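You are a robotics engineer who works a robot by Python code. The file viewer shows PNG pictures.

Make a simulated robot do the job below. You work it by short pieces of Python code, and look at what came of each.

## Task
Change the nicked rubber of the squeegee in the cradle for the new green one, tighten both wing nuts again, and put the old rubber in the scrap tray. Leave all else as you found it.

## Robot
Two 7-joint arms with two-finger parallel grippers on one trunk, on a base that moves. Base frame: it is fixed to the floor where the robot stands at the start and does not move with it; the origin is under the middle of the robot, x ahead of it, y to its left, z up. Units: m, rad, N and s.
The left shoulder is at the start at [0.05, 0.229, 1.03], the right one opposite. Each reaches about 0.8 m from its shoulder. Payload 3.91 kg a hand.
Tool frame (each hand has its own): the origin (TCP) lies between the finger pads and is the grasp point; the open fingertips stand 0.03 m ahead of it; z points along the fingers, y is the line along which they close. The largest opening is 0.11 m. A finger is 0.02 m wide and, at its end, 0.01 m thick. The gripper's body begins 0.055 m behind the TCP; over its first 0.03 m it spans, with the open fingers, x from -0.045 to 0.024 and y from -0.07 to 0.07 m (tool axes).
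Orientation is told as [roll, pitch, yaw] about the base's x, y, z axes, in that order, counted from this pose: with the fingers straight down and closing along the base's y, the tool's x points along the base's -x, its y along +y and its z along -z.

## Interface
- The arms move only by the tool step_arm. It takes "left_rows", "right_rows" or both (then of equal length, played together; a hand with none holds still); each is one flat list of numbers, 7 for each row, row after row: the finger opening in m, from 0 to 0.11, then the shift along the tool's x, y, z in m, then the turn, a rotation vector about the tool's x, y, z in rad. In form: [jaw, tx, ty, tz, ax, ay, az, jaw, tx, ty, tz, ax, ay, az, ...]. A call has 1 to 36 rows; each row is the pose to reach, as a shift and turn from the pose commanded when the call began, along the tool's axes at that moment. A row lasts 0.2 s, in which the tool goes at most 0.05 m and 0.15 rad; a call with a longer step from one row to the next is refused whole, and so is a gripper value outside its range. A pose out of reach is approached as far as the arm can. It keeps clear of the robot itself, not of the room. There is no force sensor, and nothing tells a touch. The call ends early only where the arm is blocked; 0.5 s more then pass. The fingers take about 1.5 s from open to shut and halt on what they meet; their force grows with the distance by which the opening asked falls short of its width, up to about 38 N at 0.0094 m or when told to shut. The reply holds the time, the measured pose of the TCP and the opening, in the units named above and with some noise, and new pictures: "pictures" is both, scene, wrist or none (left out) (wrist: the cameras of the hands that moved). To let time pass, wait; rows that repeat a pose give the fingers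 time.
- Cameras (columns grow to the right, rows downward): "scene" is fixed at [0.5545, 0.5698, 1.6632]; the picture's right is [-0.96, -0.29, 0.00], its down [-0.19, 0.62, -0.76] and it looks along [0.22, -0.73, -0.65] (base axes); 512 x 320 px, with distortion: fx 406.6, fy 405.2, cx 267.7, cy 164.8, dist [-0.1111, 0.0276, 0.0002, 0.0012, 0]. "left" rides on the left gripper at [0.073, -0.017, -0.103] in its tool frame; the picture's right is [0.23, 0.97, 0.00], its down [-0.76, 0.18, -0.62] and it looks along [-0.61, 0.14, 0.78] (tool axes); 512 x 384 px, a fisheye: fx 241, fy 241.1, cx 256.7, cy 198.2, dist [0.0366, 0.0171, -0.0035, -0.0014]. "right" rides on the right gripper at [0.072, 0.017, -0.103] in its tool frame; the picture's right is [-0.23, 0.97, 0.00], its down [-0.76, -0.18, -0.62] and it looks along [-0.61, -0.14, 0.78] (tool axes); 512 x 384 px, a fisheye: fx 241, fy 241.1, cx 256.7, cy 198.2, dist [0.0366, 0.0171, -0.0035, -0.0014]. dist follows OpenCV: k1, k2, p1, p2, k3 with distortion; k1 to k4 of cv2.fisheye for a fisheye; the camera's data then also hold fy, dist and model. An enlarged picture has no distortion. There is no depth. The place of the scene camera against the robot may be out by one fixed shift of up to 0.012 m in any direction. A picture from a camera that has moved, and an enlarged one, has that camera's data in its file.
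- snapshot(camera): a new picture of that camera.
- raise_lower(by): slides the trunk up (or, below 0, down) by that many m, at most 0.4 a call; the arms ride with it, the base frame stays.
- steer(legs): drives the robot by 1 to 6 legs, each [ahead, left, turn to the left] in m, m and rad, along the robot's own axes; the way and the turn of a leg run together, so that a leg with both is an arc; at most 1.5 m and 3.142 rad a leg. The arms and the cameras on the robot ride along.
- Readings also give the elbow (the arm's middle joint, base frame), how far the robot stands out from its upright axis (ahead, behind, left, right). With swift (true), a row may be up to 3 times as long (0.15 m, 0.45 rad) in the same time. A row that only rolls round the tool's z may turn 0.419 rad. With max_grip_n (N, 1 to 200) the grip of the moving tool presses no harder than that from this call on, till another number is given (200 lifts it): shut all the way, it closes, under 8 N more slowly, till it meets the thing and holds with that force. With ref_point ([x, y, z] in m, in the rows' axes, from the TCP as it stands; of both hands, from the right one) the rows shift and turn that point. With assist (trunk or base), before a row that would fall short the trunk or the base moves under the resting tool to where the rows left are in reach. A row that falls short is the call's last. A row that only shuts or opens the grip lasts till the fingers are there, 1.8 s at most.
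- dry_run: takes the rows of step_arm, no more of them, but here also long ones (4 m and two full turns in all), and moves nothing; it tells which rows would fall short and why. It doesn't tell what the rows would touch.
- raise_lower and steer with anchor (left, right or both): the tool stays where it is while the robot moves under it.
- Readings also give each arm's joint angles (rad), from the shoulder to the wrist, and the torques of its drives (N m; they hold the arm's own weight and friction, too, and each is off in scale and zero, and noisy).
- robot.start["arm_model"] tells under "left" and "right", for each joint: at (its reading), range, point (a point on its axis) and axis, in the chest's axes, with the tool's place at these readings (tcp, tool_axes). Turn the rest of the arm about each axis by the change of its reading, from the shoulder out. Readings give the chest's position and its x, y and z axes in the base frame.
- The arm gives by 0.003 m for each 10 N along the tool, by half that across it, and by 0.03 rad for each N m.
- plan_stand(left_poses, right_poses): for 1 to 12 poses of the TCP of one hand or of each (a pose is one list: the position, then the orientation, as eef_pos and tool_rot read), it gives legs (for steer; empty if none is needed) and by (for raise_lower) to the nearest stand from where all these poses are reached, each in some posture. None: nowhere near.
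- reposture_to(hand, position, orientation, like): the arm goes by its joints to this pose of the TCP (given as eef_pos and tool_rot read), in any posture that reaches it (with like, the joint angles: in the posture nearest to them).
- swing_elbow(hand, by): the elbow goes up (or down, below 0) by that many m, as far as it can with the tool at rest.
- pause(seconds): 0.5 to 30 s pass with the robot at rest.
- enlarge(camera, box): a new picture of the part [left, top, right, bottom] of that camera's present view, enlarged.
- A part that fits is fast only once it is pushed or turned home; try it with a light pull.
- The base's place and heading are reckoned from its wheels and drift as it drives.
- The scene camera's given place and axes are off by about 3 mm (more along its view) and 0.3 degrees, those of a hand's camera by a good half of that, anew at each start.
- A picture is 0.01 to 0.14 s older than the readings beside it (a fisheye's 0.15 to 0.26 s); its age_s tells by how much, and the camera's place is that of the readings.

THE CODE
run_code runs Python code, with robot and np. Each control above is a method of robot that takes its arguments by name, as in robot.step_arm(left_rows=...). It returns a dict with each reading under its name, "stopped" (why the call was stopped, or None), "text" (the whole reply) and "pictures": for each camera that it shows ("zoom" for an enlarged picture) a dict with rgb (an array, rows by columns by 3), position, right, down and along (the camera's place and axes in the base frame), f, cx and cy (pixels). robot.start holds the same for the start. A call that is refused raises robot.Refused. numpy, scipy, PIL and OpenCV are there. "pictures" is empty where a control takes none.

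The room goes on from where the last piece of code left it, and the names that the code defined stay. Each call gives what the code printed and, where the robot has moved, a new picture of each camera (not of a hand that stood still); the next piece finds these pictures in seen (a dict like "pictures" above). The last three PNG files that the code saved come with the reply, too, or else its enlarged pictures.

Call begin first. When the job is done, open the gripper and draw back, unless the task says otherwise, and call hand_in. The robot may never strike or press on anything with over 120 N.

Request:
begin()

```text
The code runs in /workdir/runs/start0.
clock: 0.0
left_eef_pos: [0.3729, 0.1885, 1.0858]
left_tool_rot: [0.0, 0.0, 0.002]
left_gripper_width: 0.1101
left_joint angles: [2.032, 0.766, -1.325, 1.813, 2.072, -2.011, 1.204]
left_joint torques: [11.83, -1.62, 6.97, -1.4, 0.12, 0.08, 0.05]
left_elbow: [0.2609, 0.4299, 1.1415]
right_eef_pos: [0.3699, -0.1899, 1.0287]
right_tool_rot: [0.0, -0.001, 0.0]
right_gripper_width: 0.1099
right_joint angles: [1.773, 0.806, -1.169, 1.958, -1.204, 2.011, -1.878]
right_joint torques: [8.26, 0.39, 3.97, -1.91, -0.01, -0.04, -0.05]
right_elbow: [0.2727, -0.4384, 1.0854]
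trunk travel left (down, up): [-0.25, 0.253]
robot x, y, heading: [-0.0007, 0.0015, 0.001]
stands out: [0.417, 0.295, 0.497, 0.508]
chest position: [-0.0004, 0.0001, 1.0301]
chest axes: [[1.0, 0.0, 0.0], [0.0, 1.0, 0.0], [0.0, 0.0, 1.0]]
at 0 s; pictures: scene, right, left
```

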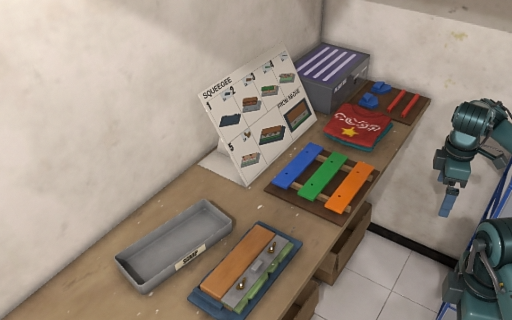

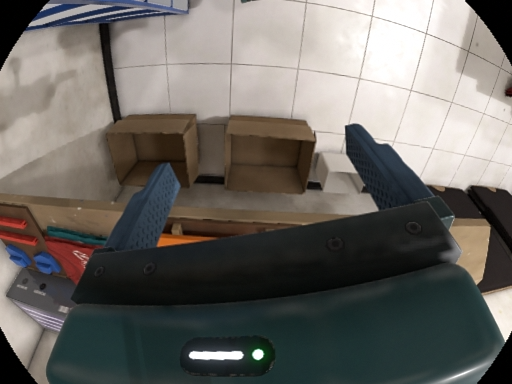

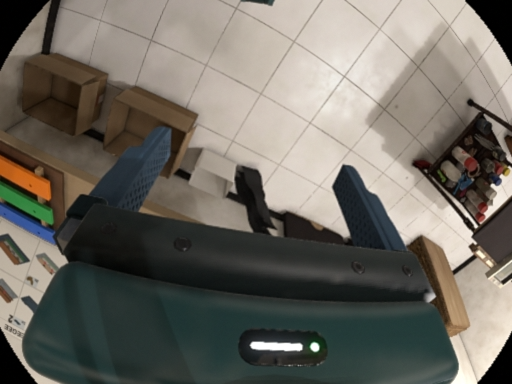

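```python
import numpy as np
print(robot.start.keys())
print(robot.start['arm_model'])
for k,v in robot.start['pictures'].items():
    print(k,{a:b for a,b in v.items() if a!='rgb'})
r=robot.enlarge(camera='scene',box=[190,40,330,190])
r=robot.enlarge(camera='scene',box=[180,210,310,320])
r=robot.enlarge(camera='scene',box=[260,130,390,230])
```

```text
dict_keys(['stopped', 'text', 'clock', 'left_eef_pos', 'left_tool_rot', 'left_gripper_width', 'left_joint angles', 'left_joint torques', 'left_elbow', 'right_eef_pos', 'right_tool_rot', 'right_gripper_width', 'right_joint angles', 'right_joint torques', 'right_elbow', 'trunk travel left (down, up)', 'robot x, y, heading', 'stands out', 'chest position', 'chest axes', 'pictures', 'arm_model'])
{'left': {'at': [2.03104, 0.76603, -1.32453, 1.8127, 2.07188, -2.0101, 1.20428], 'range': [[-1.15192, 2.96706], [-0.40143, 2.56563], [-2.56563, 2.56563], [0.03491, 2.51327], [-2.86234, 2.86234], [-2.00713, 2.00713], [-3.00197, 3.00197]], 'point': [[0.05, 0.1646, 0.0], [0.05, 0.229, 0.0], [0.11, 0.2935, 0.0298], [0.26, 0.4299, 0.1096], [0.3062, 0.359, 0.1591], [0.3725, 0.1867, 0.2459], [0.3725, 0.1867, 0.1909]], 'axis': [[0.0, -1.0, 0.0], [-0.4442, 0.0, 0.8959], [-0.6456, -0.6933, -0.3201], [0.5822, -0.1756, -0.7939], [-0.3251, 0.8446, -0.4253], [-0.9333, -0.3592, 0.0001], [0.0001, 0.0001, 1.0]], 'slides': [False, False, False, False, False, False, False], 'tcp': [0.3725, 0.1867, 0.0559], 'tool_axes': [[-1.0, -0.0009, 0.0001], [-0.0009, 1.0, -0.0001], [-0.0001, -0.0001, -1.0]]}, 'right': {'at': [1.77413, 0.80652, -1.17024, 1.95791, -1.20428, 2.00992, -1.87832], 'range': [[-1.15192, 2.96706], [-0.40143, 2.56563], [-2.56563, 2.56563], [0.03491, 2.51327], [-2.86234, 2.86234], [-2.00713, 2.00713], [-3.00197, 3.00197]], 'point': [[0.05, -0.1646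, 0.0], [0.05, -0.229, 0.0], [0.113, -0.2961, 0.013], [0.2716, -0.44, 0.0536], [0.3148, -0.3658, 0.1009], [0.3707, -0.1898, 0.1877], [0.3707, -0.1898, 0.1327]], 'axis': [[0.0, -1.0, 0.0], [0.2019, 0.0, -0.9794], [0.6778, -0.7218, 0.1397], [-0.4616, -0.2699, 0.845], [0.2741, 0.8626, 0.4252], [-0.9531, 0.3028, 0.0001], [-0.0001, 0.0, -1.0]], 'slides': [False, False, False, False, False, False, False], 'tcp': [0.3706, -0.1898, -0.0023], 'tool_axes': [[-1.0, 0.0, 0.0001], [0.0, 1.0, 0.0], [-0.0001, 0.0, -1.0]]}}
scene {'position': array([0.5545, 0.5698, 1.6632]), 'right': array([-0.9579, -0.2873,  0.    ]), 'down': array([-0.1862,  0.6207, -0.7616]), 'along': array([ 0.2188, -0.7295, -0.648 ]), 'f': 406.6, 'cx': 267.7, 'cy': 164.8, 'fy': 405.2, 'dist': array([-0.1111,  0.0276,  0.0002,  0.0012,  0.    ]), 'model': 'radial', 'age_s': 0.088}
right {'position': array([ 0.2977, -0.1712,  1.1313]), 'right': array([2.277e-01, 9.737e-01, 6.000e-04]), 'down': array([ 0.7616, -0.1785,  0.6229]), 'along': array([ 0.6066, -0.1414, -0.7823]), 'f': 241.0, 'cx': 256.7, 'cy': 198.2, 'fy': 241.1, 'dist': array([ 0.0366,  0.0171, -0.0035, -0.0014]), 'model': 'fisheye', 'age_s': 0.232}
left {'position': array([0.3003, 0.17  , 1.1887]), 'right': array([-2.287e-01,  9.735e-01, -5.000e-04]), 'down': array([0.7612, 0.1791, 0.6233]), 'along': array([ 0.6069,  0.1422, -0.7819]), 'f': 241.0, 'cx': 256.7, 'cy': 198.2, 'fy': 241.1, 'dist': array([ 0.0366,  0.0171, -0.0035, -0.0014]), 'model': 'fisheye', 'age_s': 0.241}
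at 0 s; pictures: 002_zoom.png, 003_zoom.png, 004_zoom.png
```

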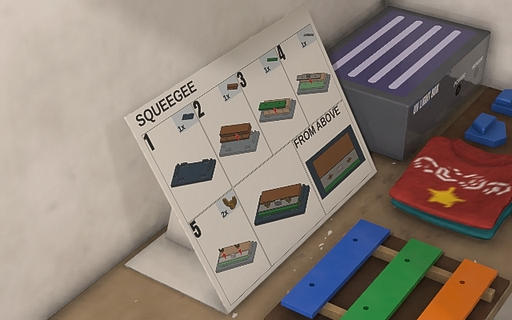

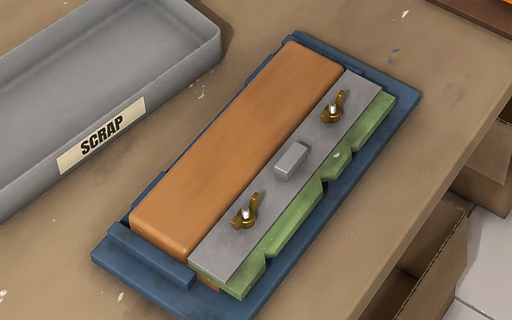

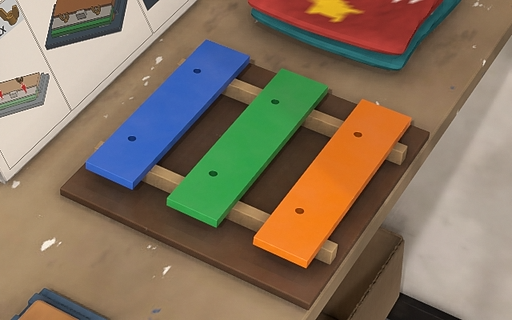

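```python
from PIL import Image
import cv2
def zoom(cam,box,name=None,scale=2):
    r=robot.enlarge(camera=cam,box=box)
    p=r['pictures']['zoom']
    if name:
        im=Image.fromarray(p['rgb']); im=im.resize((int(im.width*scale),int(im.height*scale)),Image.LANCZOS); im.save(name)
    return p
p1=zoom('scene',[215,70,300,130],'a.png')
p2=zoom('scene',[215,110,320,185],'b.png')
p3=zoom('scene',[205,235,300,315],'c.png')
print({a:b for a,b in p3.items() if a!='rgb'},p3['rgb'].shape)
```

```text
{'position': array([0.5545, 0.5698, 1.6632]), 'right': array([-0.9579, -0.2873,  0.    ]), 'down': array([-0.1862,  0.6207, -0.7616]), 'along': array([ 0.2188, -0.7295, -0.648 ]), 'f': 1571.8, 'cx': 316.1, 'cy': -273.3, 'age_s': 0.088} (320, 512, 3)
at 0 s; pictures: a.png, b.png, c.png
```

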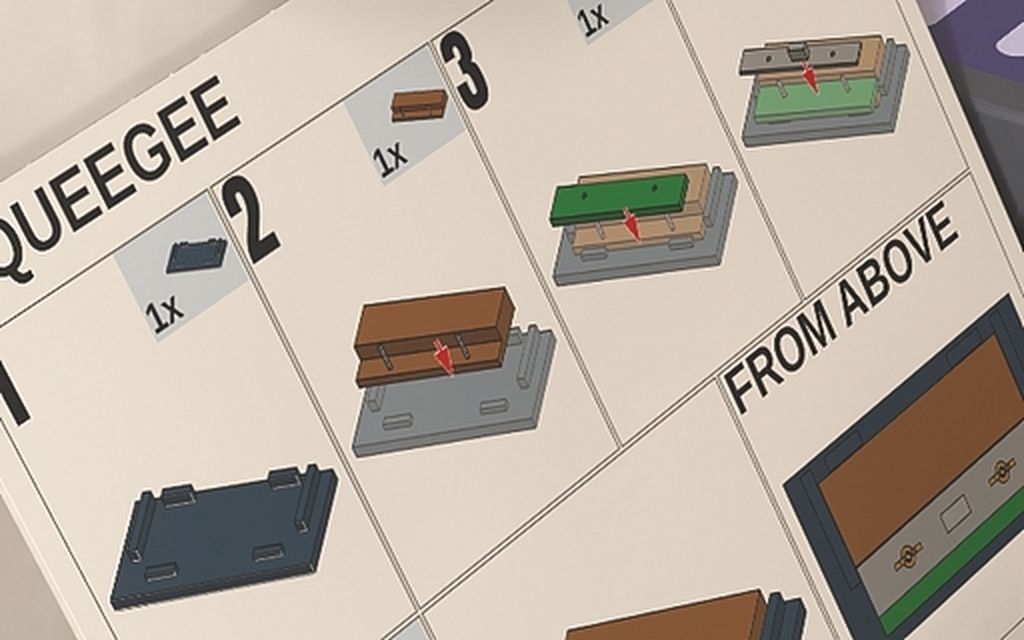

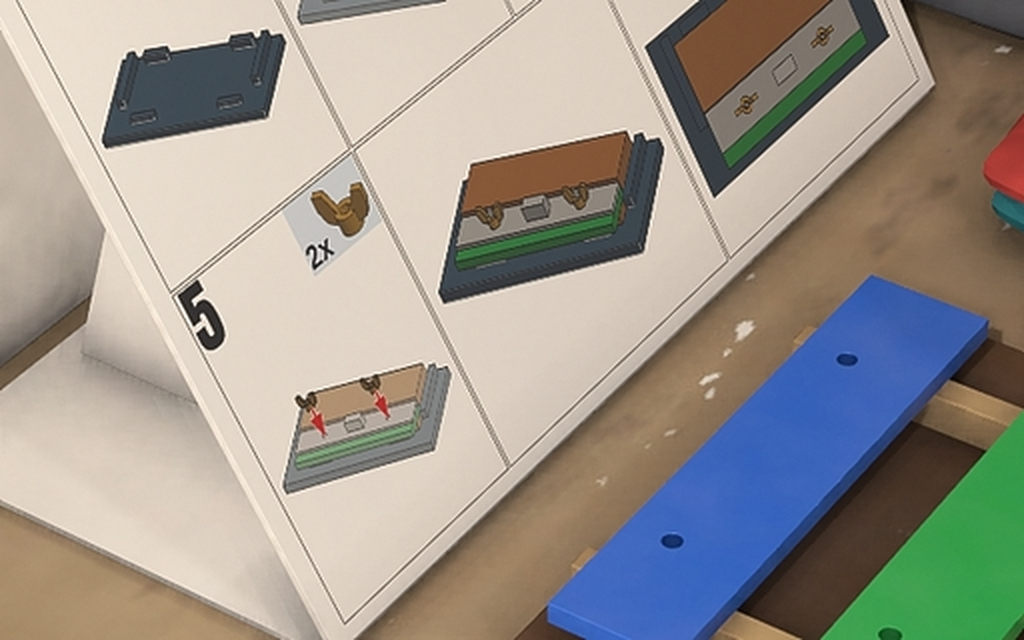

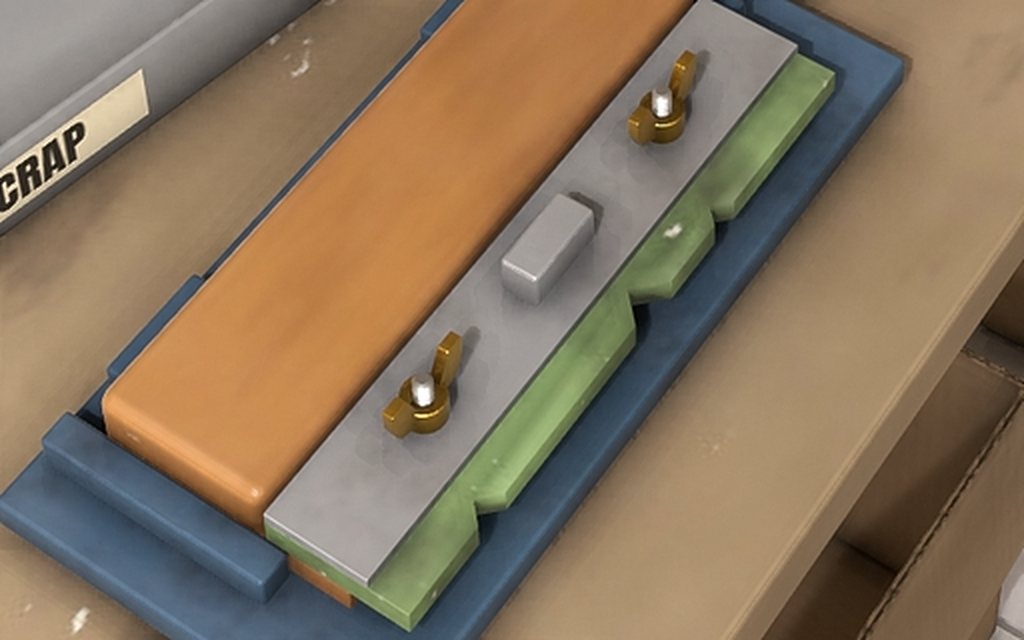

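```python
from scipy.spatial.transform import Rotation as Rot
import time
R0=np.diag([-1.,1,-1])
def rpy2R(r): return Rot.from_euler('xyz',r).as_matrix()@R0
def R2rpy(R): return Rot.from_matrix(R@R0.T).as_euler('xyz')
def ray(p,uv):
    u,v=uv
    fy=p.get('fy',p['f'])
    K=np.array([[p['f'],0,p['cx']],[0,fy,p['cy']],[0,0,1.]])
    m=p.get('model')
    if m=='fisheye':
        xd=np.array([(u-p['cx'])/p['f'],(v-p['cy'])/fy]); td=np.linalg.norm(xd); th=td
        k=p['dist']
        for _ in range(20):
            f=th*(1+k[0]*th**2+k[1]*th**4+k[2]*th**6+k[3]*th**8)-td
            df=1+3*k[0]*th**2+5*k[1]*th**4+7*k[2]*th**6+9*k[3]*th**8
            th-=f/df
        c=np.array([*(xd/max(td,1e-9)*np.sin(th)),np.cos(th)])
    elif m=='radial':
        x=cv2.undistortPoints(np.array([[[u,v]]],float),K,np.array(p['dist'],float))[0,0]; c=np.array([x[0],x[1],1])
    else:
        c=np.array([(u-p['cx'])/p['f'],(v-p['cy'])/fy,1])
    d=c[0]*np.array(p['right'])+c[1]*np.array(p['down'])+c[2]*np.array(p['along'])
    return np.array(p['position']),d/np.linalg.norm(d)
def proj(p,X):
    X=np.atleast_2d(X).astype(float)
    M=np.array([p['right'],p['down'],p['along']])
    c=(X-np.array(p['position']))@M.T
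    fy=p.get('fy',p['f']); m=p.get('model')
    if m=='fisheye':
        r=np.hypot(c[:,0],c[:,1]); th=np.arctan2(r,c[:,2]); k=p['dist']
        td=th*(1+k[0]*th**2+k[1]*th**4+k[2]*th**6+k[3]*th**8)
        x=c[:,0]/np.maximum(r,1e-9)*td; y=c[:,1]/np.maximum(r,1e-9)*td
    else:
        x=c[:,0]/c[:,2]; y=c[:,1]/c[:,2]
        if m=='radial':
            k=p['dist']; r2=x*x+y*y; g=1+k[0]*r2+k[1]*r2**2+k[4]*r2**3
            x,y=x*g+2*k[2]*x*y+k[3]*(r2+2*x*x), y*g+k[2]*(r2+2*y*y)+2*k[3]*x*y
    return np.c_[x*p['f']+p['cx'],y*fy+p['cy']].squeeze()
def onz(p,uv,z):
    o,d=ray(p,uv); return o+d*(z-o[2])/d[2]
def tri(obs):
    A=np.zeros((3,3));b=np.zeros(3);rs=[]
    for p,uv in obs:
        o,d=ray(p,uv); P=np.eye(3)-np.outer(d,d); A+=P;b+=P@o;rs.append((o,P))
    X=np.linalg.solve(A,b)
    return X,[round(float(np.linalg.norm(P@(X-o))),4) for o,P in rs]
np.set_printoptions(precision=4,suppress=True,linewidth=160)
S=robot.start['pictures']
print(tri([(S['scene'],(368,100)),(S['right'],(46,263))]))
print(tri([(S['scene'],(380,87)),(S['right'],(18,257))]))
print(tri([(S['scene'],(343,213)),(S['left'],(50,198))]))
for z in [0.75,0.8,0.85]:
    print(z,[onz(S['scene'],uv,z) for uv in [(255,270),(290,310),(375,185),(430,100),(175,245),(322,176)]])
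p=zoom('right',[0,150,200,330],'a.png')
p=zoom('left',[0,130,160,330],'b.png')
```

```text
(array([ 0.5705, -0.7665,  0.883 ]), [0.0014, 0.0014])
(array([ 0.5359, -0.8688,  0.8877]), [0.0023, 0.0023])
(array([ 0.5724, -0.1237,  0.9403]), [0.0001, 0.0001])
0.75 [array([ 0.7704, -0.0317,  0.75  ]), array([0.6512, 0.0565, 0.75  ]), array([ 0.4945, -0.4611,  0.75  ]), array([ 0.3095, -1.0824,  0.75  ]), array([ 1.0136, -0.0453,  0.75  ]), array([ 0.6712, -0.4549,  0.75  ])]
0.8 [array([0.7586, 0.0012, 0.8   ]), array([0.646 , 0.0846, 0.8   ]), array([ 0.4978, -0.4047,  0.8   ]), array([ 0.3229, -0.992 ,  0.8   ]), array([ 0.9885, -0.0117,  0.8   ]), array([ 0.6648, -0.3988,  0.8   ])]
0.85 [array([0.7468, 0.0341, 0.85  ]), array([0.6407, 0.1127, 0.85  ]), array([ 0.501 , -0.3482,  0.85  ]), array([ 0.3363, -0.9015,  0.85  ]), array([0.9634, 0.022 , 0.85  ]), array([ 0.6584, -0.3426,  0.85  ])]
at 0 s; pictures: a.png, b.png
```

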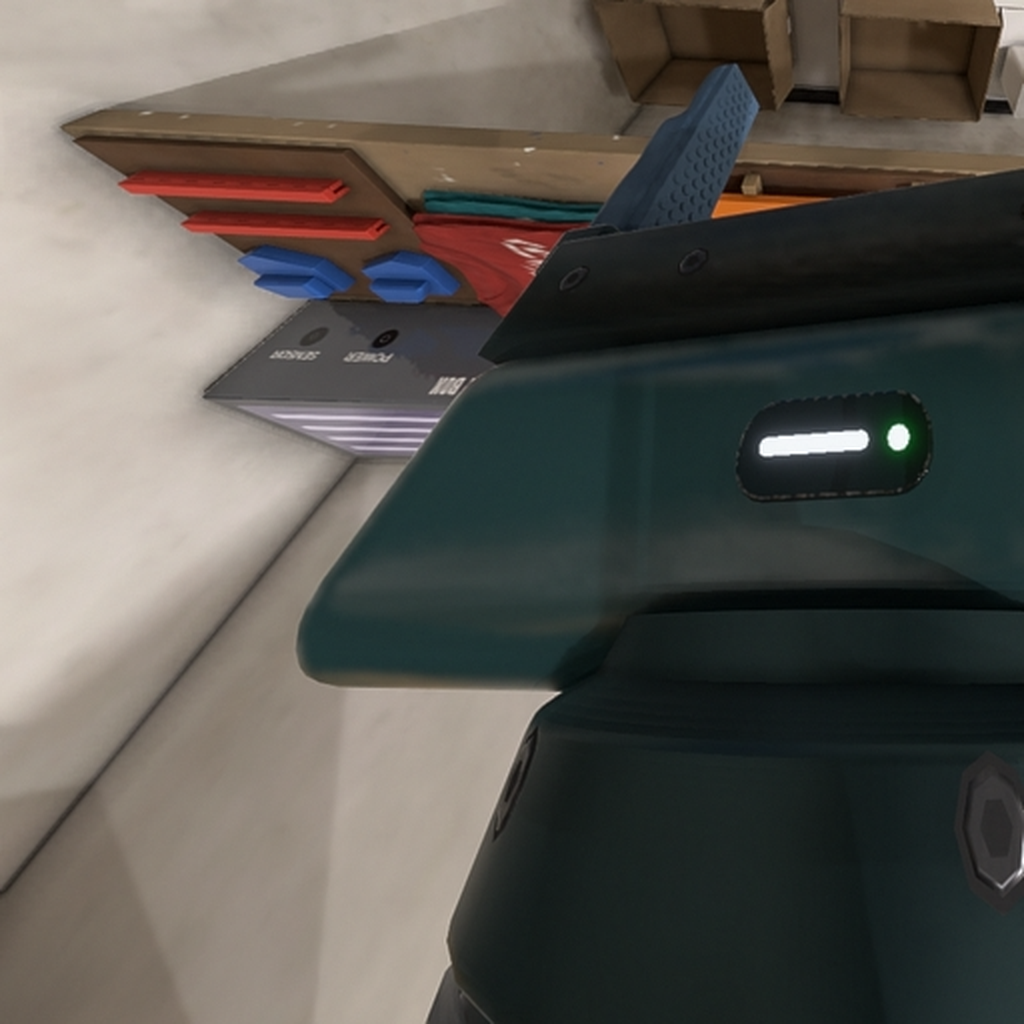

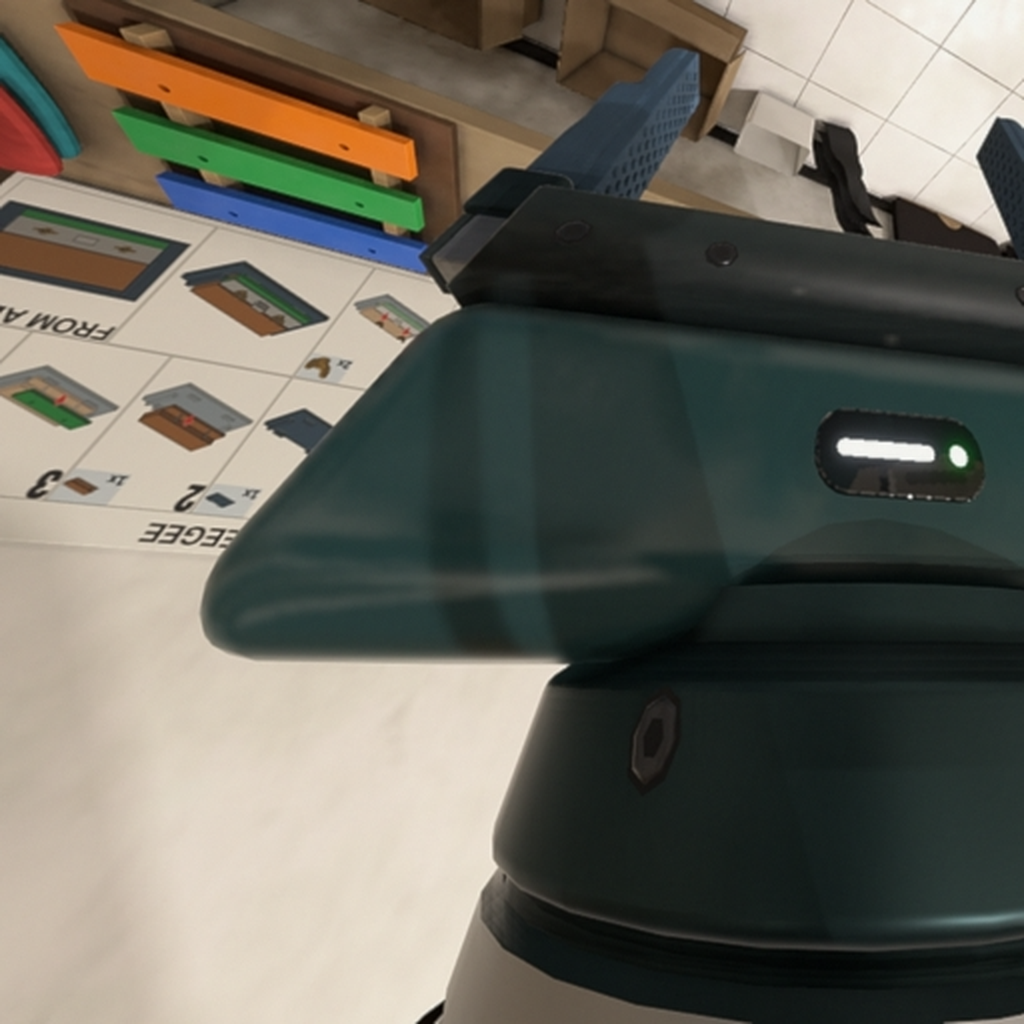

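```python
r=robot.raise_lower(by=0.2)
print(r['text'])
p=zoom('scene',[400,60,512,320],'a.png')
p=zoom('right',[20,0,400,130],'b.png')
```

```text
clock: 3.0
left_eef_pos: [0.3735, 0.1868, 1.2848]
left_tool_rot: [0.0, 0.0, 0.002]
left_gripper_width: 0.1101
left_joint angles: [2.037, 0.764, -1.326, 1.806, 2.075, -2.012, 1.203]
left_joint torques: [12.39, -2.15, 7.24, -1.7, 0.2, -0.01, 0.05]
left_elbow: [0.2582, 0.4288, 1.3396]
right_eef_pos: [0.3708, -0.1897, 1.2265]
right_tool_rot: [0.0, -0.001, 0.0]
right_gripper_width: 0.1099
right_joint angles: [1.778, 0.805, -1.169, 1.955, -1.201, 2.012, -1.878]
right_joint torques: [8.57, 0.13, 3.79, -2.5, 0.05, 0.07, -0.07]
right_elbow: [0.2746, -0.442, 1.2818]
trunk travel left (down, up): [-0.45, 0.053]
robot x, y, heading: [-0.0007, 0.0015, 0.001]
stands out: [0.418, 0.295, 0.496, 0.508]
chest position: [0.0005, 0.0009, 1.2272]
chest axes: [[1.0, 0.0, -0.0001], [0.0, 1.0, 0.0], [0.0001, 0.0, 1.0]]
at 3 s; pictures: scene, right, left, a.png, b.png
```

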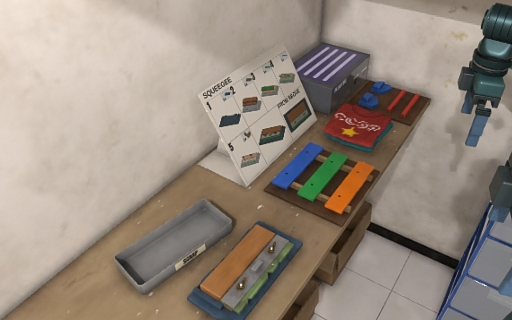

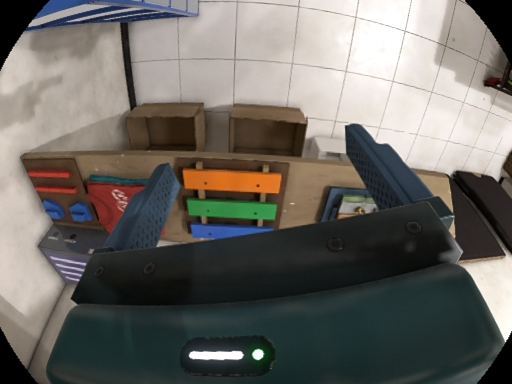

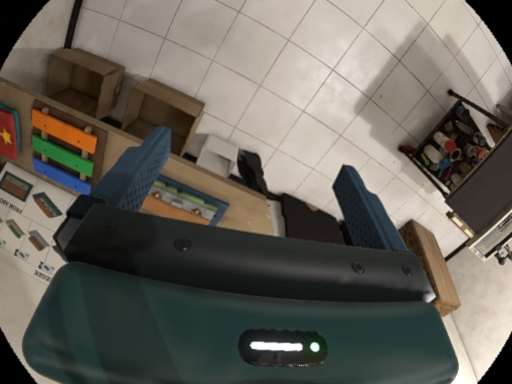

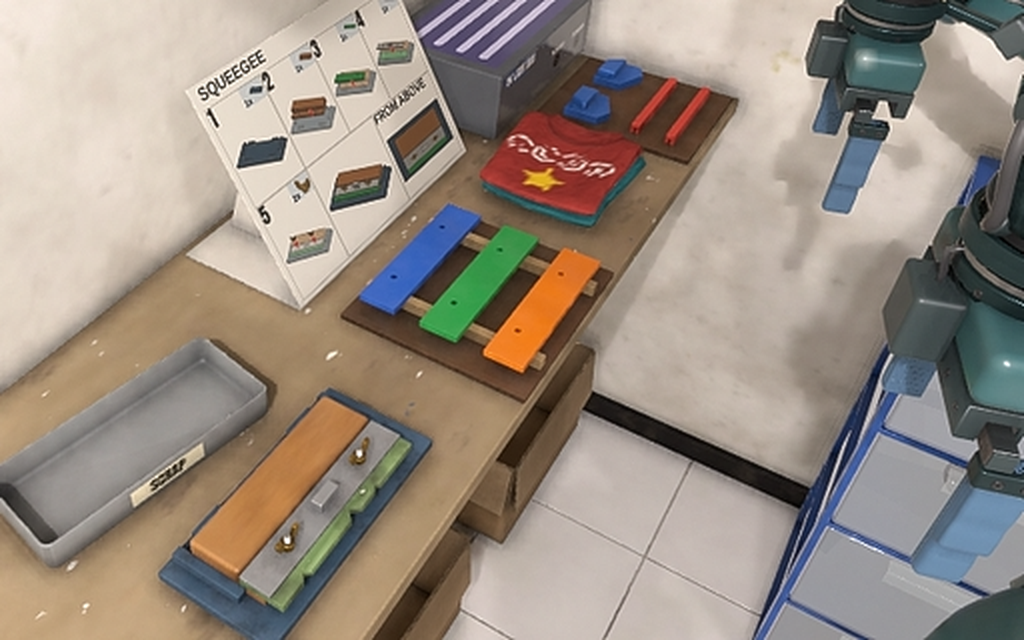

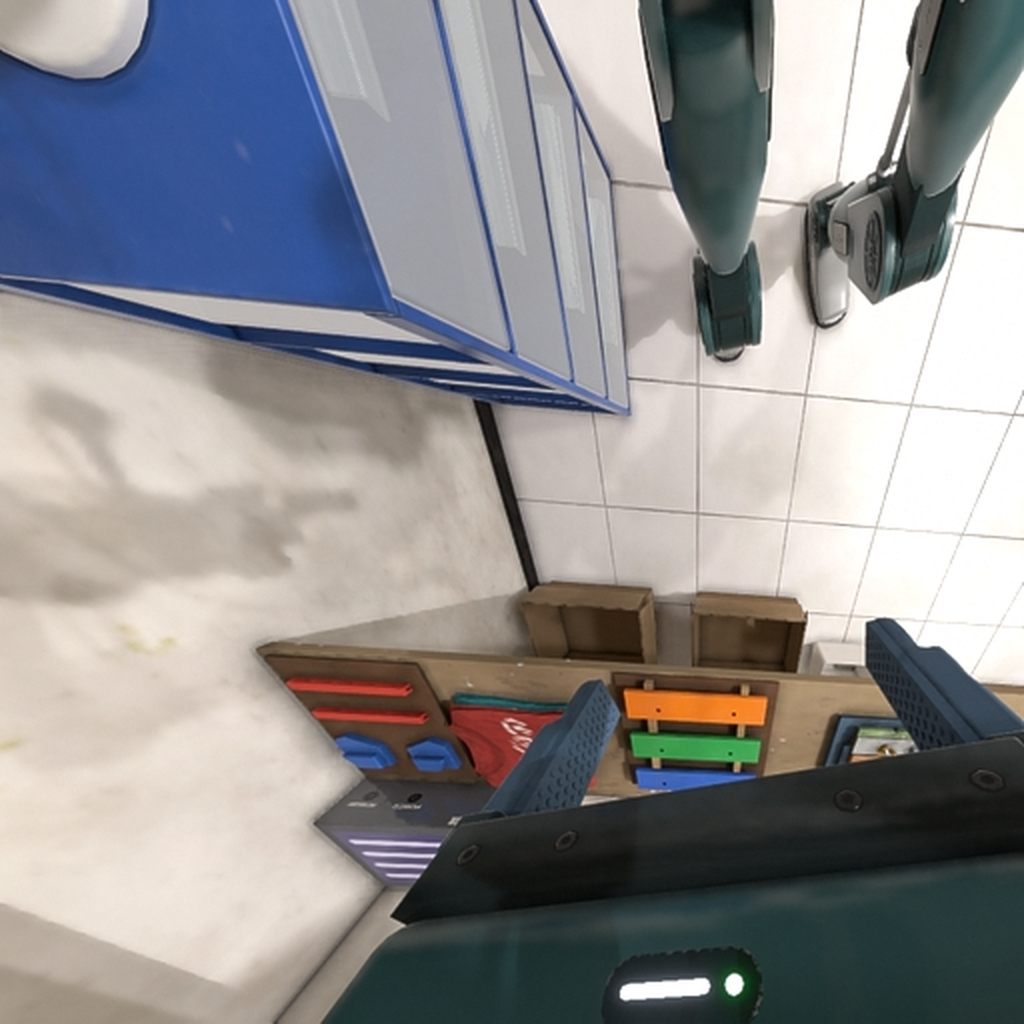

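```python
def show(p,name,scale=2):
    im=Image.fromarray(p['rgb']); im=im.resize((int(im.width*scale),int(im.height*scale)),Image.LANCZOS); im.save(name)
ps=zoom('scene',[262,135,387,225],'a.png')
pr=zoom('right',[170,150,300,250],'b.png')
pl=zoom('left',[20,95,115,200],'c.png')
```

```text
at 3 s; pictures: a.png, b.png, c.png
```

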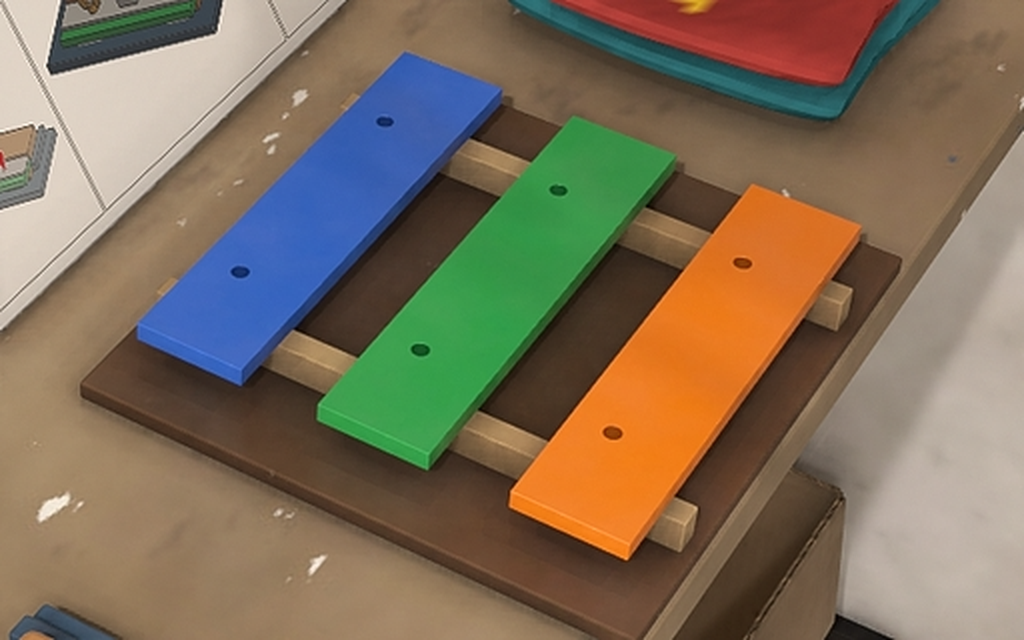

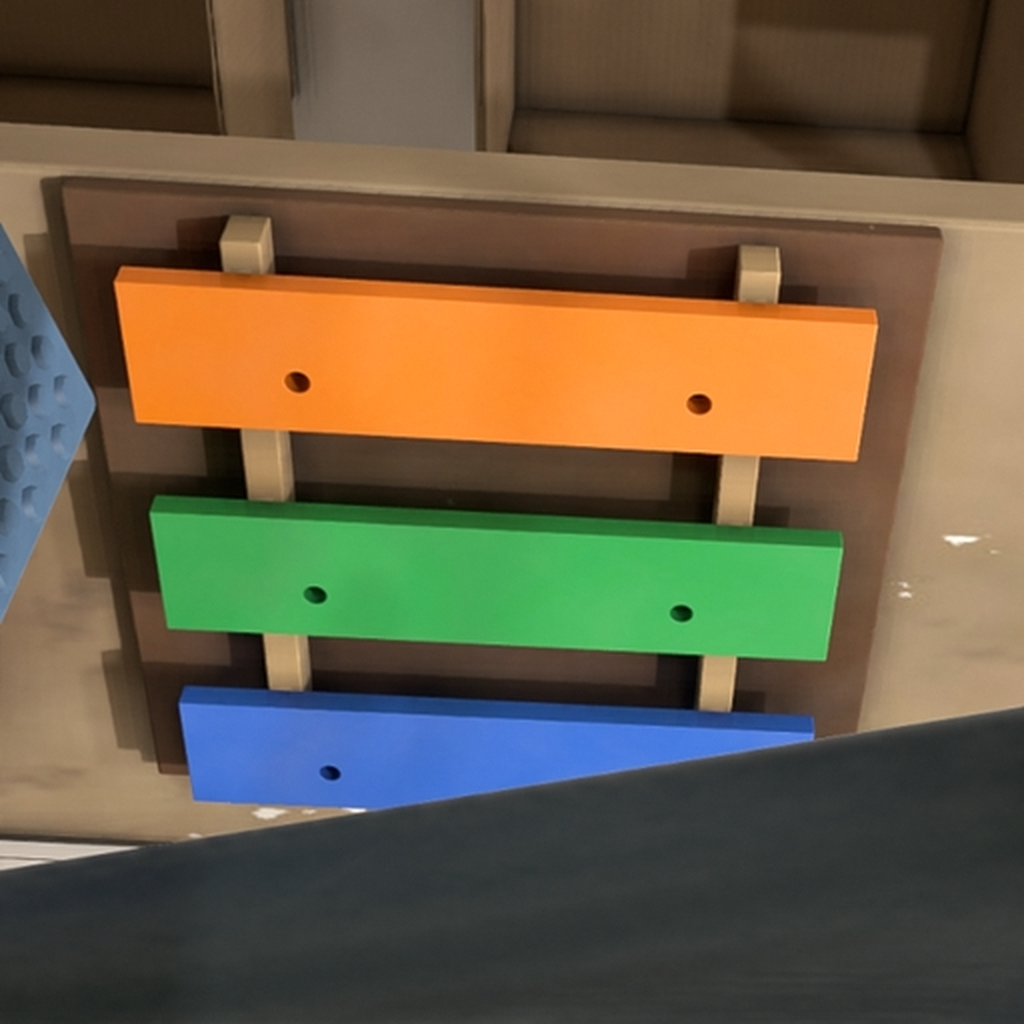

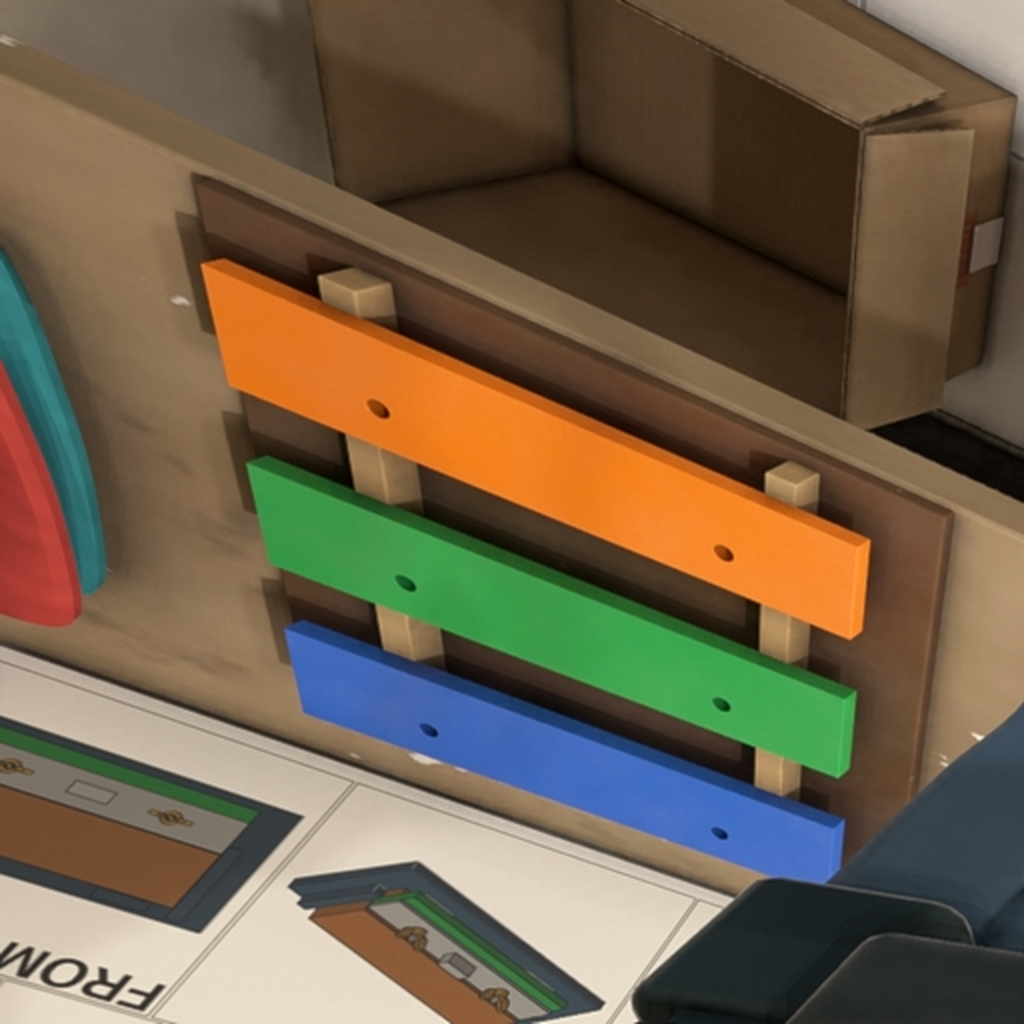

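```python
def h(uv,s=2): return ((uv[0]+0.5)/s-0.5,(uv[1]+0.5)/s-0.5)
def T3(*a): return tri([(p,h(uv)) for p,uv in a])
print('holeR',T3((ps,(558,190)),(pr,(315,595)),(pl,(405,583))), T3((pr,(315,595)),(pl,(405,583))))
print('holeL',T3((ps,(420,350)),(pr,(681,613)),(pl,(721,705))), T3((pr,(681,613)),(pl,(721,705))))
print('backR',T3((ps,(575,116)),(pr,(167,628)),(pl,(270,564))))
print('backL',T3((ps,(318,405)),(pr,(826,660)),(pl,(838,777))))
print('frontR',T3((ps,(676,156)),(pr,(150,512)),(pl,(247,464))))
print('frontL',T3((ps,(430,454)),(pr,(843,547)),(pl,(842,704))))
print('board frontR',T3((ps,(901,260)),(pr,(62,186)),(pl,(192,174))))
for uv in [(255,270),(241,284),(272,247),(175,245),(205,200),(117,256),(143,287),(234,224)]: print(uv,onz(S['scene'],uv,0.89))
```

```text
holeR (array([ 0.6442, -0.3683,  0.8962]), [0.0078, 0.006, 0.0075]) (array([ 0.6614, -0.3835,  0.8796]), [0.002, 0.002])
holeL (array([ 0.68  , -0.2579,  0.8938]), [0.008, 0.0056, 0.0069]) (array([ 0.6951, -0.2667,  0.8814]), [0.0019, 0.0019])
backR (array([ 0.6458, -0.4181,  0.8978]), [0.0079, 0.0066, 0.0083])
backL (array([ 0.7112, -0.2165,  0.8932]), [0.0078, 0.0055, 0.0062])
frontR (array([ 0.6002, -0.4044,  0.8972]), [0.0083, 0.0064, 0.0081])
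frontL (array([ 0.6648, -0.2023,  0.8946]), [0.0087, 0.0054, 0.0077])
board frontR (array([ 0.501 , -0.3955,  0.8711]), [0.0086, 0.0058, 0.0065])
(255, 270) [0.7373 0.0605 0.89  ]
(241, 284) [0.7554 0.1047 0.89  ]
(272, 247) [ 0.7189 -0.0136  0.89  ]
(175, 245) [0.9432 0.049  0.89  ]
(205, 200) [ 0.9343 -0.113   0.89  ]
(117, 256) [1.0608 0.121  0.89  ]
(143, 287) [0.959  0.1771 0.89  ]
(234, 224) [ 0.8305 -0.0558  0.89  ]
at 3 s; pictures: none, as the robot has not moved
```

```python
HB=-0.29
F=np.array([np.cos(HB),np.sin(HB),0]);L=np.array([-np.sin(HB),np.cos(HB),0]);Z=np.array([0,0,1.])
def fl(X): return np.array([X@F,X@L,X[2]])
def W(f,l,z): return f*F+l*L+z*Z
pR=seen['right']
for uv in [(140,103),(203,103),(232,104),(303,109),(315,137),(345,140),(198,16)]: print(uv,fl(onz(pR,uv,0)))
for uv in [(25,152),(450,173)]: print(uv,fl(onz(pR,uv,0.84)))
r=robot.steer(legs=[[0.12,0.06,0.0],[0,0,HB]])
print(r['text'])
```

```text
(140, 103) [ 0.7165 -0.7439  0.    ]
(203, 103) [ 0.7247 -0.3583  0.    ]
(232, 104) [ 0.7271 -0.1937  0.    ]
(303, 109) [0.7288 0.2078 0.    ]
(315, 137) [0.8965 0.3079 0.    ]
(345, 140) [0.896  0.5039 0.    ]
(198, 16) [ 0.2493 -0.377   0.    ]
(25, 152) [ 0.5886 -0.7588  0.84  ]
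(450, 173) [0.5961 0.5023 0.84  ]
clock: 5.3
left_eef_pos: [0.5274, 0.1348, 1.2864]
left_tool_rot: [0.0, 0.001, -0.284]
left_gripper_width: 0.1101
left_joint angles: [2.037, 0.763, -1.326, 1.806, 2.075, -2.014, 1.203]
left_joint torques: [11.63, -1.23, 7.28, -1.24, 0.1, 0.21, 0.05]
left_elbow: [0.4867, 0.3976, 1.3387]
right_eef_pos: [0.4181, -0.2263, 1.2283]
right_tool_rot: [-0.001, 0.001, -0.286]
right_gripper_width: 0.1099
right_joint angles: [1.778, 0.805, -1.169, 1.953, -1.201, 2.012, -1.878]
right_joint torques: [8.49, 0.23, 3.48, -2.63, -0.01, 0.09, -0.02]
right_elbow: [0.2526, -0.4364, 1.2803]
trunk travel left (down, up): [-0.448, 0.055]
robot x, y, heading: [0.115, 0.0599, -0.285]
stands out: [0.418, 0.295, 0.497, 0.507]
chest position: [0.1178, 0.061, 1.2273]
chest axes: [[0.9593, -0.2824, 0.0001], [0.2824, 0.9593, -0.0005], [0.0, 0.0005, 1.0]]
at 5 s; pictures: scene, right, left
```

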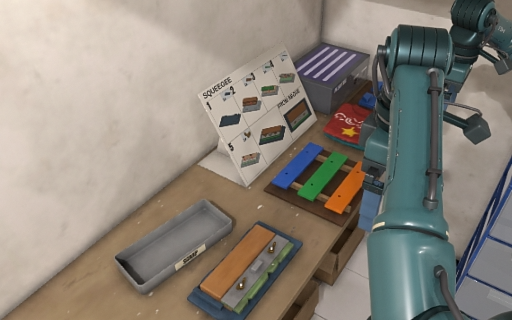

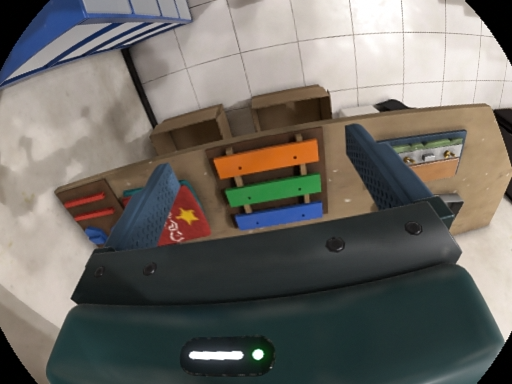

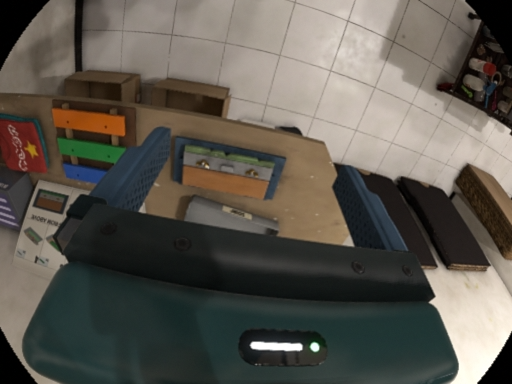

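```python
r=robot.steer(legs=[[0.21,0.13,0.0]])
print(r['text'])
x=r['robot x, y, heading']; print(fl(np.array([x[0],x[1],0])))
```

```text
clock: 7.7
left_eef_pos: [0.761, 0.2012, 1.2864]
left_tool_rot: [0.001, 0.0, -0.278]
left_gripper_width: 0.1101
left_joint angles: [2.037, 0.764, -1.326, 1.806, 2.075, -2.012, 1.203]
left_joint torques: [11.94, -1.82, 6.95, -1.5, 0.11, 0.07, 0.07]
left_elbow: [0.72, 0.4645, 1.3391]
right_eef_pos: [0.6543, -0.1593, 1.2263]
right_tool_rot: [0.001, 0.0, -0.279]
right_gripper_width: 0.1099
right_joint angles: [1.778, 0.805, -1.169, 1.953, -1.201, 2.012, -1.878]
right_joint torques: [8.14, 0.62, 3.82, -2.07, 0.01, -0.07, -0.05]
right_elbow: [0.4909, -0.372, 1.283]
trunk travel left (down, up): [-0.448, 0.055]
robot x, y, heading: [0.3559, 0.1242, -0.283]
stands out: [0.417, 0.295, 0.496, 0.508]
chest position: [0.3506, 0.1251, 1.2281]
chest axes: [[0.9613, -0.2756, 0.0003], [0.2756, 0.9613, 0.0002], [-0.0003, -0.0001, 1.0]]
[0.3055 0.2208 0.    ]
at 8 s; pictures: scene, right, left
```

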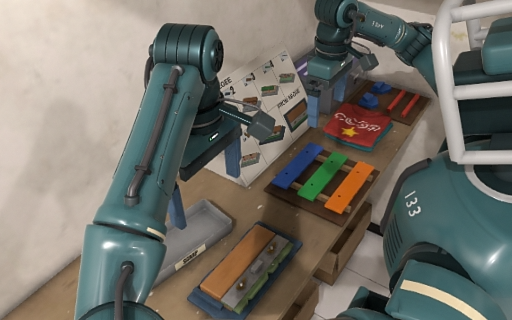

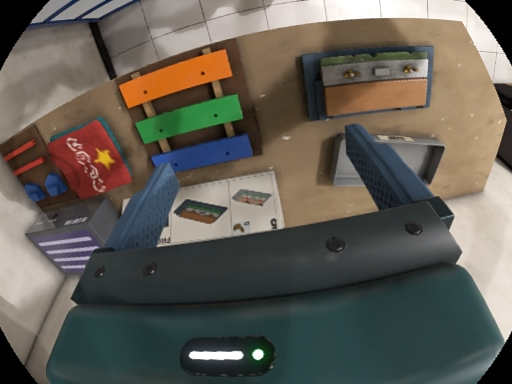

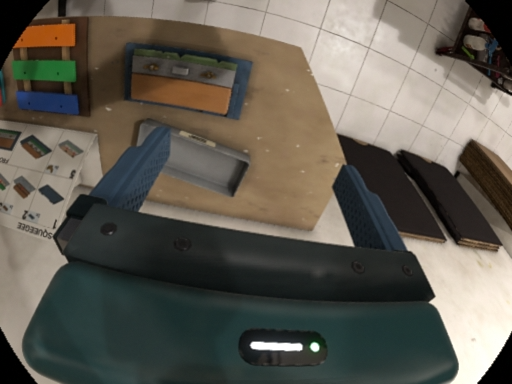

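```python
rs=[robot.pause(seconds=0.5) for _ in range(8)]
for k in ['left_eef_pos','left_tool_rot','right_eef_pos','right_tool_rot','right_joint angles','right_joint torques','chest position','robot x, y, heading','right_gripper_width']:
    a=np.array([r[k] for r in rs]); print(k,a.mean(0),a.std(0))
for i in range(4):
    s=robot.snapshot(camera='right'); p=s['pictures']['right']; print(p['position'],p['along'],p['right'])
print(s.keys())
pr=zoom('right',[295,10,440,155],'b.png')
pl=zoom('left',[115,10,260,155],'c.png')
print({a:b for a,b in pr.items() if a!='rgb'})
```

```text
left_eef_pos [0.7618 0.2017 1.2869] [0.0001 0.0001 0.0002]
left_tool_rot [ 0.001  0.    -0.278] [0. 0. 0.]
right_eef_pos [ 0.6553 -0.1601  1.2285] [0. 0. 0.]
right_tool_rot [ 0.001  0.    -0.279] [0. 0. 0.]
right_joint angles [ 1.778  0.805 -1.169  1.953 -1.201  2.012 -1.878] [0. 0. 0. 0. 0. 0. 0.]
right_joint torques [ 8.2937  0.565   3.7887 -1.9912 -0.01   -0.0688 -0.0638] [0.0505 0.0931 0.0639 0.1058 0.0132 0.0093 0.0141]
chest position [0.3519 0.1258 1.2282] [0. 0. 0.]
robot x, y, heading [ 0.3562  0.1243 -0.283 ] [0. 0. 0.]
right_gripper_width 0.1099 0.0
[ 0.5904 -0.1211  1.3302] [ 0.5452 -0.3042 -0.7811] [ 0.4863  0.8738 -0.0009]
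[ 0.5904 -0.1211  1.3302] [ 0.5452 -0.3042 -0.7811] [ 0.4863  0.8738 -0.0009]
[ 0.5904 -0.1211  1.3302] [ 0.5452 -0.3042 -0.7811] [ 0.4863  0.8738 -0.0009]
[ 0.5904 -0.1211  1.3302] [ 0.5452 -0.3042 -0.7811] [ 0.4863  0.8738 -0.0009]
dict_keys(['stopped', 'text', 'taken', 'pictures'])
{'position': array([ 0.5904, -0.1211,  1.3302]), 'right': array([ 0.4863,  0.8738, -0.0009]), 'down': array([ 0.6828, -0.3795,  0.6244]), 'along': array([ 0.5452, -0.3042, -0.7811]), 'f': 499.6, 'cx': -78.5, 'cy': 603.0, 'age_s': 0.23}
at 12 s; pictures: scene, b.png, c.png
```

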